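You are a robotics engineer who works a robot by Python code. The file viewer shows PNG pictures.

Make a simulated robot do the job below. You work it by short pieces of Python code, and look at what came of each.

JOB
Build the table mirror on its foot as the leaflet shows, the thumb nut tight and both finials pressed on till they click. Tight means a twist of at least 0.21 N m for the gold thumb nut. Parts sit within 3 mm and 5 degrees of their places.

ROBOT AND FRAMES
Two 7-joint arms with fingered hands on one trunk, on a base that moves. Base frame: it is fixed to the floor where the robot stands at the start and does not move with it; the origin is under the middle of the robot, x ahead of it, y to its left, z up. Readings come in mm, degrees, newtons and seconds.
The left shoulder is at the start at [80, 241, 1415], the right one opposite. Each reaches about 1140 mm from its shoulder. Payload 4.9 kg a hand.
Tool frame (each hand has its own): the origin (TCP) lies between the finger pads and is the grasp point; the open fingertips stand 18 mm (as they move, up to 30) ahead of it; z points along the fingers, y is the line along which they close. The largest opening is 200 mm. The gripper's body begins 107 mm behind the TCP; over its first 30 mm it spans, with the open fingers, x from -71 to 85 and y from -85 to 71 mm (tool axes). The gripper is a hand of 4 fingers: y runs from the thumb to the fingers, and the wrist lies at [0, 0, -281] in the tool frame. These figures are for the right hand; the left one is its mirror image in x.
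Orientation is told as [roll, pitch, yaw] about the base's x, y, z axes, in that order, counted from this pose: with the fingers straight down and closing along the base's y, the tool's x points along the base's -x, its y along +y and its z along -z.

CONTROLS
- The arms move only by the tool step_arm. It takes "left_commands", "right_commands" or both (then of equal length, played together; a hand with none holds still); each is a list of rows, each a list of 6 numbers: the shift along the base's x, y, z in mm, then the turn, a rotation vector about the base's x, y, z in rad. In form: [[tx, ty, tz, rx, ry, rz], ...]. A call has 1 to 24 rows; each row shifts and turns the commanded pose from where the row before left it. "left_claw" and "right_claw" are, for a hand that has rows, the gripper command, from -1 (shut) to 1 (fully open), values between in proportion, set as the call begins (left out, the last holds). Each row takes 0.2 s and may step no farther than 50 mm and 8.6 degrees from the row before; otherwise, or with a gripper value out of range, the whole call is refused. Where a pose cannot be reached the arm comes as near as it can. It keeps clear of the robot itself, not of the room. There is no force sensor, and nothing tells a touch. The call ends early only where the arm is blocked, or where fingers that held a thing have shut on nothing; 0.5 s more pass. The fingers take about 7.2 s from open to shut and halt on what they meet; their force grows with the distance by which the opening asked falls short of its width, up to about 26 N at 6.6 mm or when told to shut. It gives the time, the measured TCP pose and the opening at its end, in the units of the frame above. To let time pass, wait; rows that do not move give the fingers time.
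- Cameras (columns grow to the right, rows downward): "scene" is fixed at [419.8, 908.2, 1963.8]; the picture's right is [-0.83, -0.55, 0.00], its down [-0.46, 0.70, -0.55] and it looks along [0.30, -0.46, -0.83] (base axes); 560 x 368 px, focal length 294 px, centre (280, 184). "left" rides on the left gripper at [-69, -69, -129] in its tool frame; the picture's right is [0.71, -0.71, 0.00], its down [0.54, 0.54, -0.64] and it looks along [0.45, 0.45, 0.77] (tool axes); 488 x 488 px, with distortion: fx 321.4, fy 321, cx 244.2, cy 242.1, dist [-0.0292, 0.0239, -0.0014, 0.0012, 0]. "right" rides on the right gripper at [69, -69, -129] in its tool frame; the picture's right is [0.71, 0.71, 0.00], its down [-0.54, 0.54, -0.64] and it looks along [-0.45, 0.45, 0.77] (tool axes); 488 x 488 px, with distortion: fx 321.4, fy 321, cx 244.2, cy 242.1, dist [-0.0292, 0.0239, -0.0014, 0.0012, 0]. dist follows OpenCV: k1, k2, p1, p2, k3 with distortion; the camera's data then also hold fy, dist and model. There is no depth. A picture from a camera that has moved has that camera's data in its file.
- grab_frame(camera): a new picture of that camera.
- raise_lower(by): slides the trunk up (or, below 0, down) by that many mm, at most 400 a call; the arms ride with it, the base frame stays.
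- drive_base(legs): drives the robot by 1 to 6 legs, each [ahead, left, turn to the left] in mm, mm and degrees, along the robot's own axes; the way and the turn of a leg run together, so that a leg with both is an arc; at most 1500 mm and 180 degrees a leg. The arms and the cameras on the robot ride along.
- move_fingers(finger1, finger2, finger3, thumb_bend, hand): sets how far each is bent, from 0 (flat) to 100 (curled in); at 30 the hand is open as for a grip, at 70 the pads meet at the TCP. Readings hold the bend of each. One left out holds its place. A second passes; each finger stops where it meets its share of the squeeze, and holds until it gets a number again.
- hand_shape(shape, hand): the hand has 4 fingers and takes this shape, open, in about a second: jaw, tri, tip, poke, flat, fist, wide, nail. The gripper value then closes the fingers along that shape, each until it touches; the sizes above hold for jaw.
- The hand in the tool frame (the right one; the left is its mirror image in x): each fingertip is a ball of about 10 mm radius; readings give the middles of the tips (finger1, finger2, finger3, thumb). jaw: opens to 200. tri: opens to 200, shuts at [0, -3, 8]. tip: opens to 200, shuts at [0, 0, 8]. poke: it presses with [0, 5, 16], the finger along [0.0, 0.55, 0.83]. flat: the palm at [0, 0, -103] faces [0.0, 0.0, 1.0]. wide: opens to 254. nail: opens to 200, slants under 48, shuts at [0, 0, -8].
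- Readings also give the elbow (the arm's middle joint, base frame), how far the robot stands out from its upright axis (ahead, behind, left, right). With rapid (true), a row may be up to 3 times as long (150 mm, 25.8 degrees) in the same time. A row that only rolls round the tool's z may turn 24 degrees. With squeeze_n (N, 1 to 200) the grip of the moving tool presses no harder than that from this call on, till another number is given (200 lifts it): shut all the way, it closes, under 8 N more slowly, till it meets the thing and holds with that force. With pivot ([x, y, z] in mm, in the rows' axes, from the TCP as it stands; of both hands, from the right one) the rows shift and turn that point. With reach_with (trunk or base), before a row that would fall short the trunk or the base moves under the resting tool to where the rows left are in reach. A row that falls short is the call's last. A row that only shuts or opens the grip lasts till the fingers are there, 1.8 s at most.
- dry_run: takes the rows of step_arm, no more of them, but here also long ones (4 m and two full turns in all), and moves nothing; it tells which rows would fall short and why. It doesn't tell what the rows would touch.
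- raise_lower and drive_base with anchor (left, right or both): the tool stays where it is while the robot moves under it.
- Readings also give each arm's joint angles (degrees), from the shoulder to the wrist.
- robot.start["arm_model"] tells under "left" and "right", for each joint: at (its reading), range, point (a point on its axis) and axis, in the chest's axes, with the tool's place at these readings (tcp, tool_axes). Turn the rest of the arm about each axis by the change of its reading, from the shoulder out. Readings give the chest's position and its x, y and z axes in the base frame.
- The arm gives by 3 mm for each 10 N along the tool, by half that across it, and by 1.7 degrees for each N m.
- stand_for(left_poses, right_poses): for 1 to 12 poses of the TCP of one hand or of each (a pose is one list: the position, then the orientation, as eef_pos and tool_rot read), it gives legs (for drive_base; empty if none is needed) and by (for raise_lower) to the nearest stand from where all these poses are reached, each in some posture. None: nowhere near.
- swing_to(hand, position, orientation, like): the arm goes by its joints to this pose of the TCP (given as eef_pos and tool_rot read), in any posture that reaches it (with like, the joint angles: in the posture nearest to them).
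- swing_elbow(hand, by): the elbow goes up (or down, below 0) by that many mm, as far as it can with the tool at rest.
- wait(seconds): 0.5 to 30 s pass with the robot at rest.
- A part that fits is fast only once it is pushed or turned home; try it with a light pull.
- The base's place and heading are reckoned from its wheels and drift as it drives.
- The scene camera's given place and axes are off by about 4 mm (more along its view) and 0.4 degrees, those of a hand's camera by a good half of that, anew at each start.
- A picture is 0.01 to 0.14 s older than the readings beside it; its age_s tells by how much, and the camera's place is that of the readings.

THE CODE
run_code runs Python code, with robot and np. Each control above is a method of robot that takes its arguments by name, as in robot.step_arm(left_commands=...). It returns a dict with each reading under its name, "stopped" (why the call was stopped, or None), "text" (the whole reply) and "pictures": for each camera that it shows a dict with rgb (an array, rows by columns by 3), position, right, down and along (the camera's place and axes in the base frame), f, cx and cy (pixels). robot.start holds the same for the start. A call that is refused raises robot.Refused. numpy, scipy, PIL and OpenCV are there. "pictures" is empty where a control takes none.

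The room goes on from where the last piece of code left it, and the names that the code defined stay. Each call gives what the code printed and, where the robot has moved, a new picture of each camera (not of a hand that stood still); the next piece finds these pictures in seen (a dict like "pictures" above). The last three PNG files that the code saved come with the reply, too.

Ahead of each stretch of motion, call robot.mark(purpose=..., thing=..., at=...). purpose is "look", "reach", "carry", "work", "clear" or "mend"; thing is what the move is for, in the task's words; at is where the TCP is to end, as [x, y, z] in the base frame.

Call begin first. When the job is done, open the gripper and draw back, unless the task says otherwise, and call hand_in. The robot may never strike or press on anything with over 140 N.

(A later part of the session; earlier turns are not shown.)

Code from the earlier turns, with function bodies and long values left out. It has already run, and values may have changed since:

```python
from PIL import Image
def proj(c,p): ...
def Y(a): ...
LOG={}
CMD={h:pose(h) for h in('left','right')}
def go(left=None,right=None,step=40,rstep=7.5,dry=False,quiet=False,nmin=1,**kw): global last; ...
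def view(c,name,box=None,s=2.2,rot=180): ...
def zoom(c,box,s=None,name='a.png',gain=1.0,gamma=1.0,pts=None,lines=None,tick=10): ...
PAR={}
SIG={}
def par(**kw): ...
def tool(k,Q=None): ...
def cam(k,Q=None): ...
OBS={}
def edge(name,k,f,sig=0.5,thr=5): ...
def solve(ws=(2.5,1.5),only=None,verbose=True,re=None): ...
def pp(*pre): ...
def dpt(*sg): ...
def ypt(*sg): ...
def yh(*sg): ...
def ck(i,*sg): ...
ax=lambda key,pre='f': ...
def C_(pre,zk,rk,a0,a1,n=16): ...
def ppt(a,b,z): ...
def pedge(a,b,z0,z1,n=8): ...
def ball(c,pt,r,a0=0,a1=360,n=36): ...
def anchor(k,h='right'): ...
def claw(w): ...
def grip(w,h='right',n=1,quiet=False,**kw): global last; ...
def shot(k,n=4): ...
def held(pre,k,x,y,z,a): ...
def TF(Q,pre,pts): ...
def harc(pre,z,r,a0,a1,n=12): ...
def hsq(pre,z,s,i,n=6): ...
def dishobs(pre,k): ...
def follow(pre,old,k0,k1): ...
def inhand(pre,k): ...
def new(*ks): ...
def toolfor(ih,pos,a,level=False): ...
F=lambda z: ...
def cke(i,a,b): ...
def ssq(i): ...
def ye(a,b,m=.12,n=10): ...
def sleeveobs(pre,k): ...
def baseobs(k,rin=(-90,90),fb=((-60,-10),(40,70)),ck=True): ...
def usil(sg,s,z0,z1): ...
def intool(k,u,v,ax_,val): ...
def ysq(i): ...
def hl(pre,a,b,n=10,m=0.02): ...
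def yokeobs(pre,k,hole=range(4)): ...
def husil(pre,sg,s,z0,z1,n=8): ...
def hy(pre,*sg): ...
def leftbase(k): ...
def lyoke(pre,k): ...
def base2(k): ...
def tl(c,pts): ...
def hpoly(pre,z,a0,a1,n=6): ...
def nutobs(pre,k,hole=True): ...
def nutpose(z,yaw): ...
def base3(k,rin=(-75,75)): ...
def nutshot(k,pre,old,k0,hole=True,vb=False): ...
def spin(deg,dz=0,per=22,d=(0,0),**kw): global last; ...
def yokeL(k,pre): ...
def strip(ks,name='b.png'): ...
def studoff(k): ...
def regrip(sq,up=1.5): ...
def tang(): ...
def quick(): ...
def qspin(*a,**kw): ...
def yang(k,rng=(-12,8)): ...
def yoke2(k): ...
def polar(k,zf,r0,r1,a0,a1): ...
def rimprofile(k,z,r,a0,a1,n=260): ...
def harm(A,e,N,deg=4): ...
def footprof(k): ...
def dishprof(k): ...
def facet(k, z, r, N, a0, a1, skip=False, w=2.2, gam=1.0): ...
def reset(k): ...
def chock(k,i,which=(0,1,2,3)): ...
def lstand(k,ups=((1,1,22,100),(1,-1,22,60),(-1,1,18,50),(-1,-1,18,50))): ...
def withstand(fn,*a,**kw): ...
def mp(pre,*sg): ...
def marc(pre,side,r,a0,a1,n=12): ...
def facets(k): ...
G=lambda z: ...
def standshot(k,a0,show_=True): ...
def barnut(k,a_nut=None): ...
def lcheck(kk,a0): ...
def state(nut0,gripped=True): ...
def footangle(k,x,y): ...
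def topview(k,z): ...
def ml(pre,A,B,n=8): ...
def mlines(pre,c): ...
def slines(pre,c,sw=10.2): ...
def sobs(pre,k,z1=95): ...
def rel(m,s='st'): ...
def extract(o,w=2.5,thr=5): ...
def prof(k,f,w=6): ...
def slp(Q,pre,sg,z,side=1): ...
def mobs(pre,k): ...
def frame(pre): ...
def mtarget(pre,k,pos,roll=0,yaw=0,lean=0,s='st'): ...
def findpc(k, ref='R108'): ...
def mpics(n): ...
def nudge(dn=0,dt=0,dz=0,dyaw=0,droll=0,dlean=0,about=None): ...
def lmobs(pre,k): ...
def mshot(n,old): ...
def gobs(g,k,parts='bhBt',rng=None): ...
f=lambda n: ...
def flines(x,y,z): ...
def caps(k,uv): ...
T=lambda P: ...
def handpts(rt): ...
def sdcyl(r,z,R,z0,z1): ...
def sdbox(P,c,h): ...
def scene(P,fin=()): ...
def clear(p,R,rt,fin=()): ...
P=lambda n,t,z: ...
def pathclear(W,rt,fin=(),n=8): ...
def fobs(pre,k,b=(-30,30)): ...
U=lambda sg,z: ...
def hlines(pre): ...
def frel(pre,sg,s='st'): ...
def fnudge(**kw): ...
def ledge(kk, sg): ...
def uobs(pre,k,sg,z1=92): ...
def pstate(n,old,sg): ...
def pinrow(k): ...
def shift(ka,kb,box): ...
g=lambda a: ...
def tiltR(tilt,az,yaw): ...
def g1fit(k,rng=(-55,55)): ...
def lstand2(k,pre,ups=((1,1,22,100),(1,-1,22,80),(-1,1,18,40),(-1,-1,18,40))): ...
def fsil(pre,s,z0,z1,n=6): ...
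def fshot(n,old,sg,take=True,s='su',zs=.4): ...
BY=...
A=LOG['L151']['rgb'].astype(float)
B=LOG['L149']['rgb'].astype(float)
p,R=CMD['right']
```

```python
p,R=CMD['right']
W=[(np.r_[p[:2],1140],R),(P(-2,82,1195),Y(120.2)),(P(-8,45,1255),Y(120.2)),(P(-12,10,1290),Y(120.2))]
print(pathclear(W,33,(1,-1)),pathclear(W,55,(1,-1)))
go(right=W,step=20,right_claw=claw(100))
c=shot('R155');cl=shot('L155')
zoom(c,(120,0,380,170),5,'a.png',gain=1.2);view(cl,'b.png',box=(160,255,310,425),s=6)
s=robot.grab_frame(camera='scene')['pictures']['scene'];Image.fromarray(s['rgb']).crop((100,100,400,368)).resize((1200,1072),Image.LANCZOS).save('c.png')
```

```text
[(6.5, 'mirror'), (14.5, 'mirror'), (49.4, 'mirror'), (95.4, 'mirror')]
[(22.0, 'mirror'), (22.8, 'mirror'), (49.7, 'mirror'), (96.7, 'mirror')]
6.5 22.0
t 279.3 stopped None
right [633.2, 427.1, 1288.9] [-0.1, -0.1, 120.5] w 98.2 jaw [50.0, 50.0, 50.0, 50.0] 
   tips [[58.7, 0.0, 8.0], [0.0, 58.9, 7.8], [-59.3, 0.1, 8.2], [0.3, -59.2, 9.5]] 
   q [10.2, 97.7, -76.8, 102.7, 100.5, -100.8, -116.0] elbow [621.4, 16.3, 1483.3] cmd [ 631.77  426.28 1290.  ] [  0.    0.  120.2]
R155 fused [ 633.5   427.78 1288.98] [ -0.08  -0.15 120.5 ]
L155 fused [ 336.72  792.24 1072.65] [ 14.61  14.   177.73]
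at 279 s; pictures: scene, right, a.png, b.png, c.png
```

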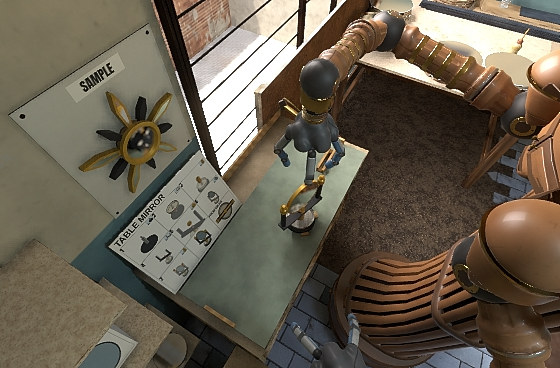

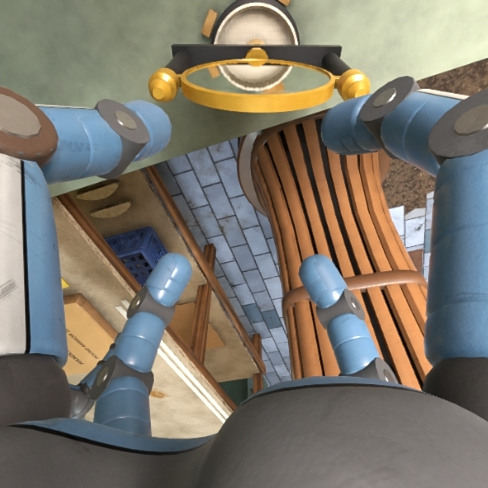

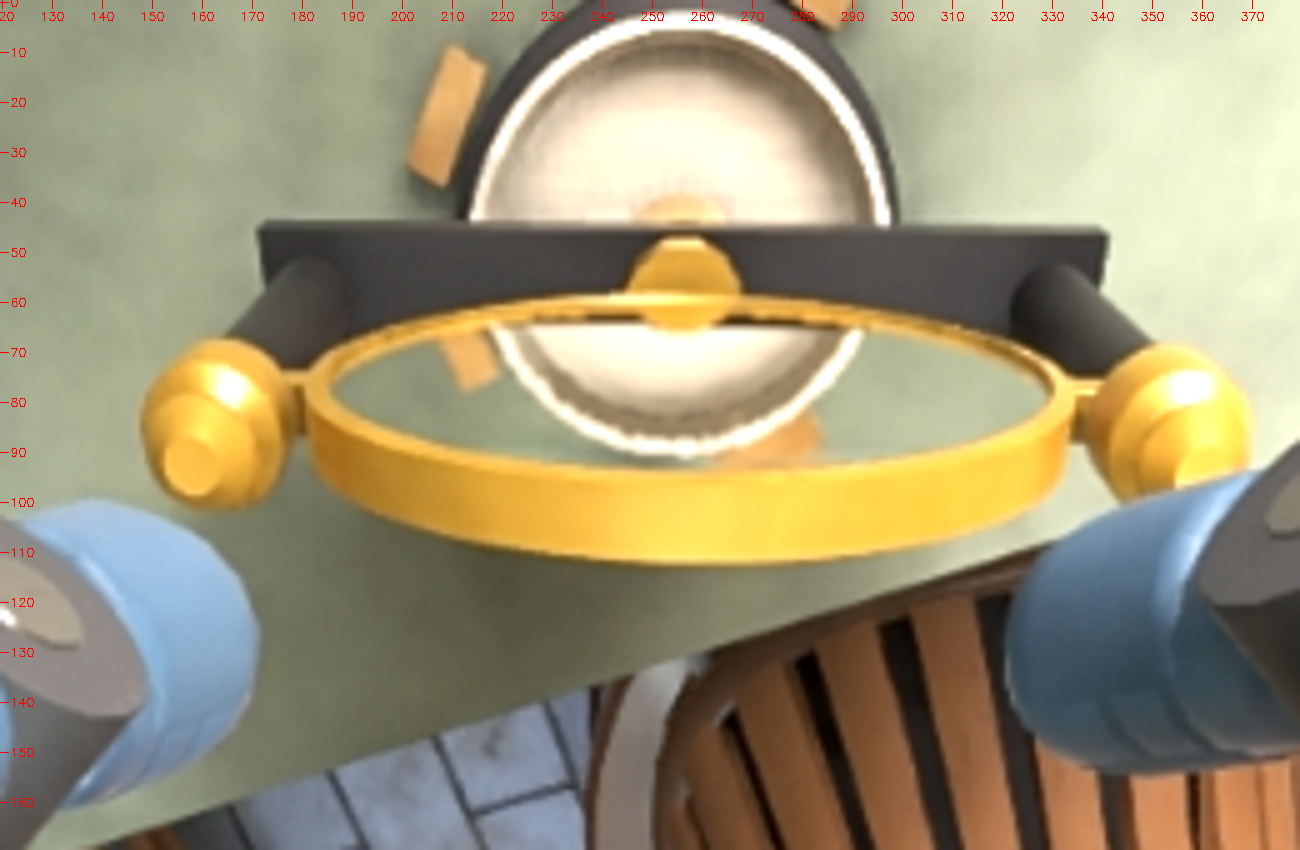

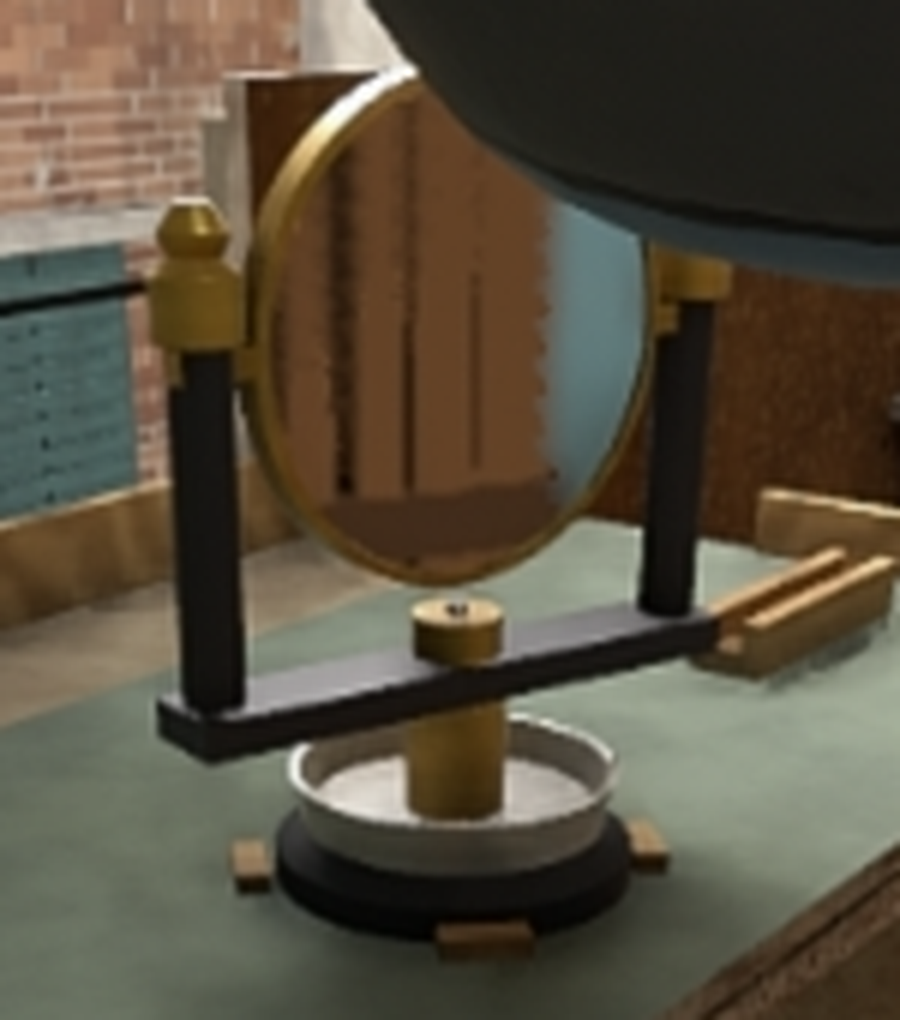

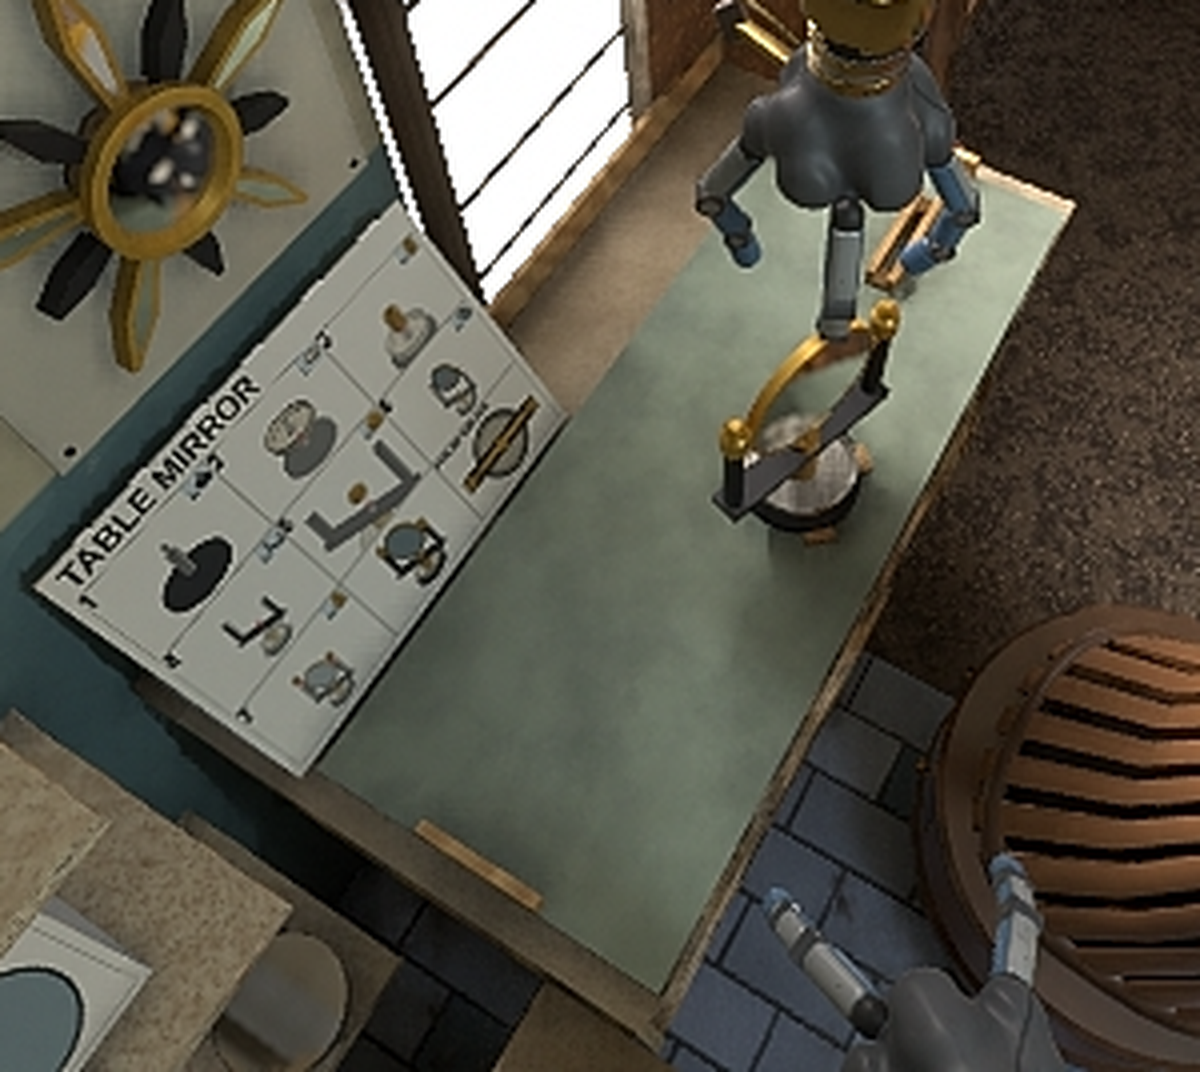

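```python
k='R155'
for a,s_ in dict(x=.6,y=.6,z=.1,a=.5,rx=.1,ry=.1).items(): par(**{'sv_'+a:(PAR['su_'+a],s_)})
for a,s_ in dict(x=2,y=3,z=1,a=1,rx=.1,ry=3).items(): par(**{'m55_'+a:(PAR['m44_'+a],s_)})
chock(k,0,(0,1));edge('dr',k,C_('sv','do_h','d_ri',-70,70,20),thr=2)
edge('e0',k,hl('sv',(1,-60,0),(1,-101,0)));edge('e2',k,hl('sv',(1,60,0),(1,101,0)))
for sg in(1,-1):
    for s in(1,-1):
        if abs(proj(cam(k),husil('sv',sg,s,50,95)(PAR,cam(k)))[0][0]-256)>78: edge(f'u{sg}{s}',k,husil('sv',sg,s,50,100))
edge('t2',k,marc('m55',-1,'M_r',35,145,24));edge('tg',k,marc('m55',1,'M_g',25,155,24));edge('o',k,marc('m55',1,'M_r',-70,-15,12));edge('o2',k,marc('m55',1,'M_r',-165,-110,12))
for sg,nm in((1,'ha'),(-1,'hb')):
    held(nm,k,*TF(PAR,'sv',[[0,sg*PAR['y_u'],117.8]])[0],0);SIG[nm+'_a']=.01;SIG[nm+'_z']=2
    edge(nm+'b',k,harc(nm,0,'F_r',-60,60,12));OBS[k+':'+nm+'b']['mix']=(1,0,-1);edge(nm+'h',k,harc(nm,'F_h','F_r',-100,100,16),thr=3)
    edge(nm+'b','L155',harc(nm,0,'F_r',-25,15,8))
lstand2('L155','sv');edge('mo','L155',marc('m55',1,'M_r',25,70,10))
solve(ws=(3,2,1.5),verbose=new(k,'L155'),re=new(k,'L155'));pp('sv_');rel('m55','sv');frel('ha',1,'sv');frel('hb',-1,'sv');print([ledge(x,-1) for x in('L137','L139','L155')],[ledge(x,1) for x in('L152','L155')])
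```

```text
R155:ck00[6] +0.13/0.19; R155:ck01[6] -0.09/0.19; R155:dr[20] -0.08/0.19; R155:e0[10] -0.06/0.08; R155:e2[10] +0.05/0.07; R155:u11[8] -0.10/0.55; R155:u-1-1[8] +0.08/0.28; R155:t2[24] -0.20/0.25; R155:tg[24] +0.22/0.26; R155:o[12] +0.00/0.23; R155:o2[12] +0.04/0.16; R155:hab[12] -0.21/0.68; R155:hah[16] +0.01/0.33; L155:hab[8] +0.00/0.11; R155:hbb[9] -0.12/0.56; R155:hbh[15] -0.08/0.41; L155:hbb[8] -0.28/0.69; L155:fbot[6] +0.03/0.13; L155:fbot2[6] -0.10/0.13; L155:u11[8] +0.04/0.11; L155:u1-1[8] -0.05/0.09; L155:u-11[8] +0.12/0.16; L155:u-1-1[8] -0.13/0.20; L155:b1[14] -0.03/0.11; L155:b3[6] +0.03/0.06; L155:mo[9] +0.01/0.08
sv_x=640.76±0.32, sv_y=413.93±0.32, sv_z=956.57±0.10, sv_a=-14.94±0.09, sv_rx=0.02±0.09, sv_ry=0.09±0.09
pin+ [  0.48  91.79 112.39] centre [  0.48   0.79 112.15] pin- [  0.49 -90.21 111.92] lean 0.09 yaw 0.0
finial base [ -0.24  -1.93 118.23] lean n,t [0.78 5.48]
finial base [ -0.05  -0.01 117.2 ] lean n,t [-1.41 -0.79]
[374.6, 374.65, 374.6] [366.2, 366.2]
at 279 s; pictures: none, as the robot has not moved
```

```python
c=cam('R155');cl=cam('L155')
L=lambda sg:flines(*TF(PAR,'sv',[[0,sg*PAR['y_u'],117.7]])[0])
A=zoom(c,(140,60,188,108),14,None,lines=L(1));B=zoom(c,(330,60,378,108),14,None,lines=L(-1));C=zoom(cl,(253,350,301,398),14,None,lines=L(1),gain=1.4);D=zoom(cl,(253,350,301,398),14,None,gain=1.4)
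Image.fromarray(np.vstack([np.hstack([A,B]),np.hstack([C,D])])).save('a.png')
print(shift('L154','L155',(266,362,288,374)),shift('L154','L155',(262,315,286,340)))
```

```text
[ 0.3  -0.15] [ 0.21 -0.14]
at 279 s; pictures: a.png
```

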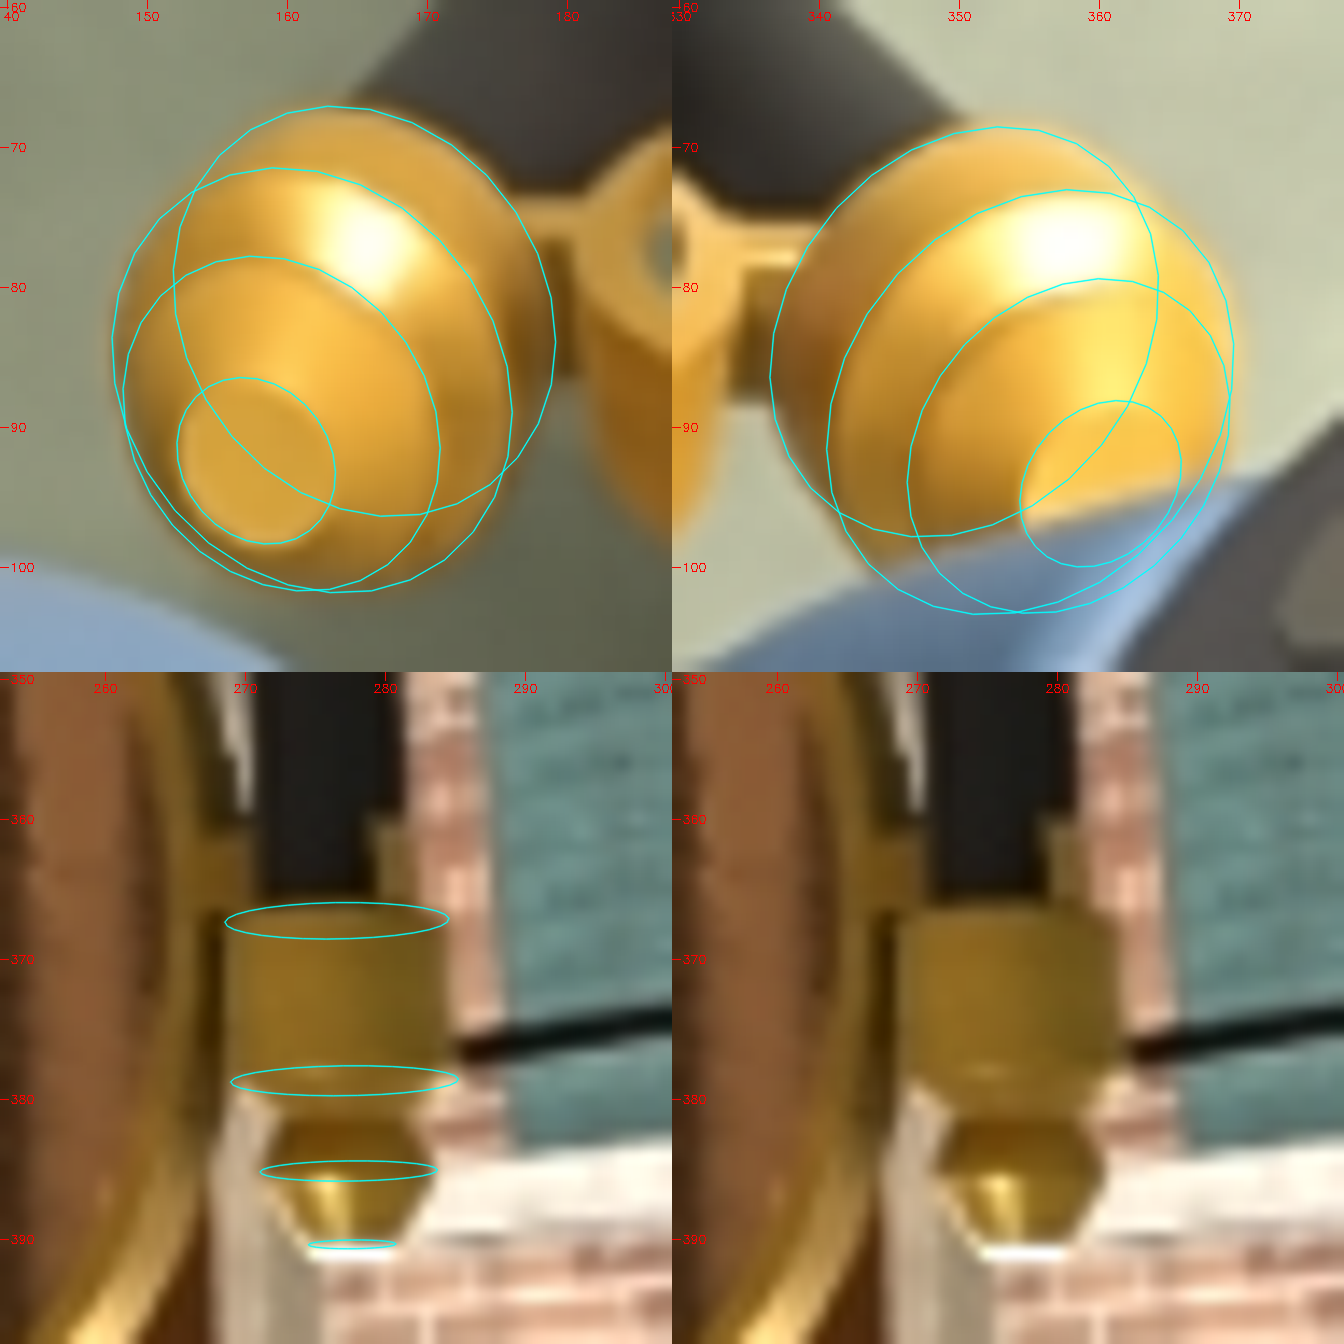

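Request:
hand_in()

```text
Handed in.
```

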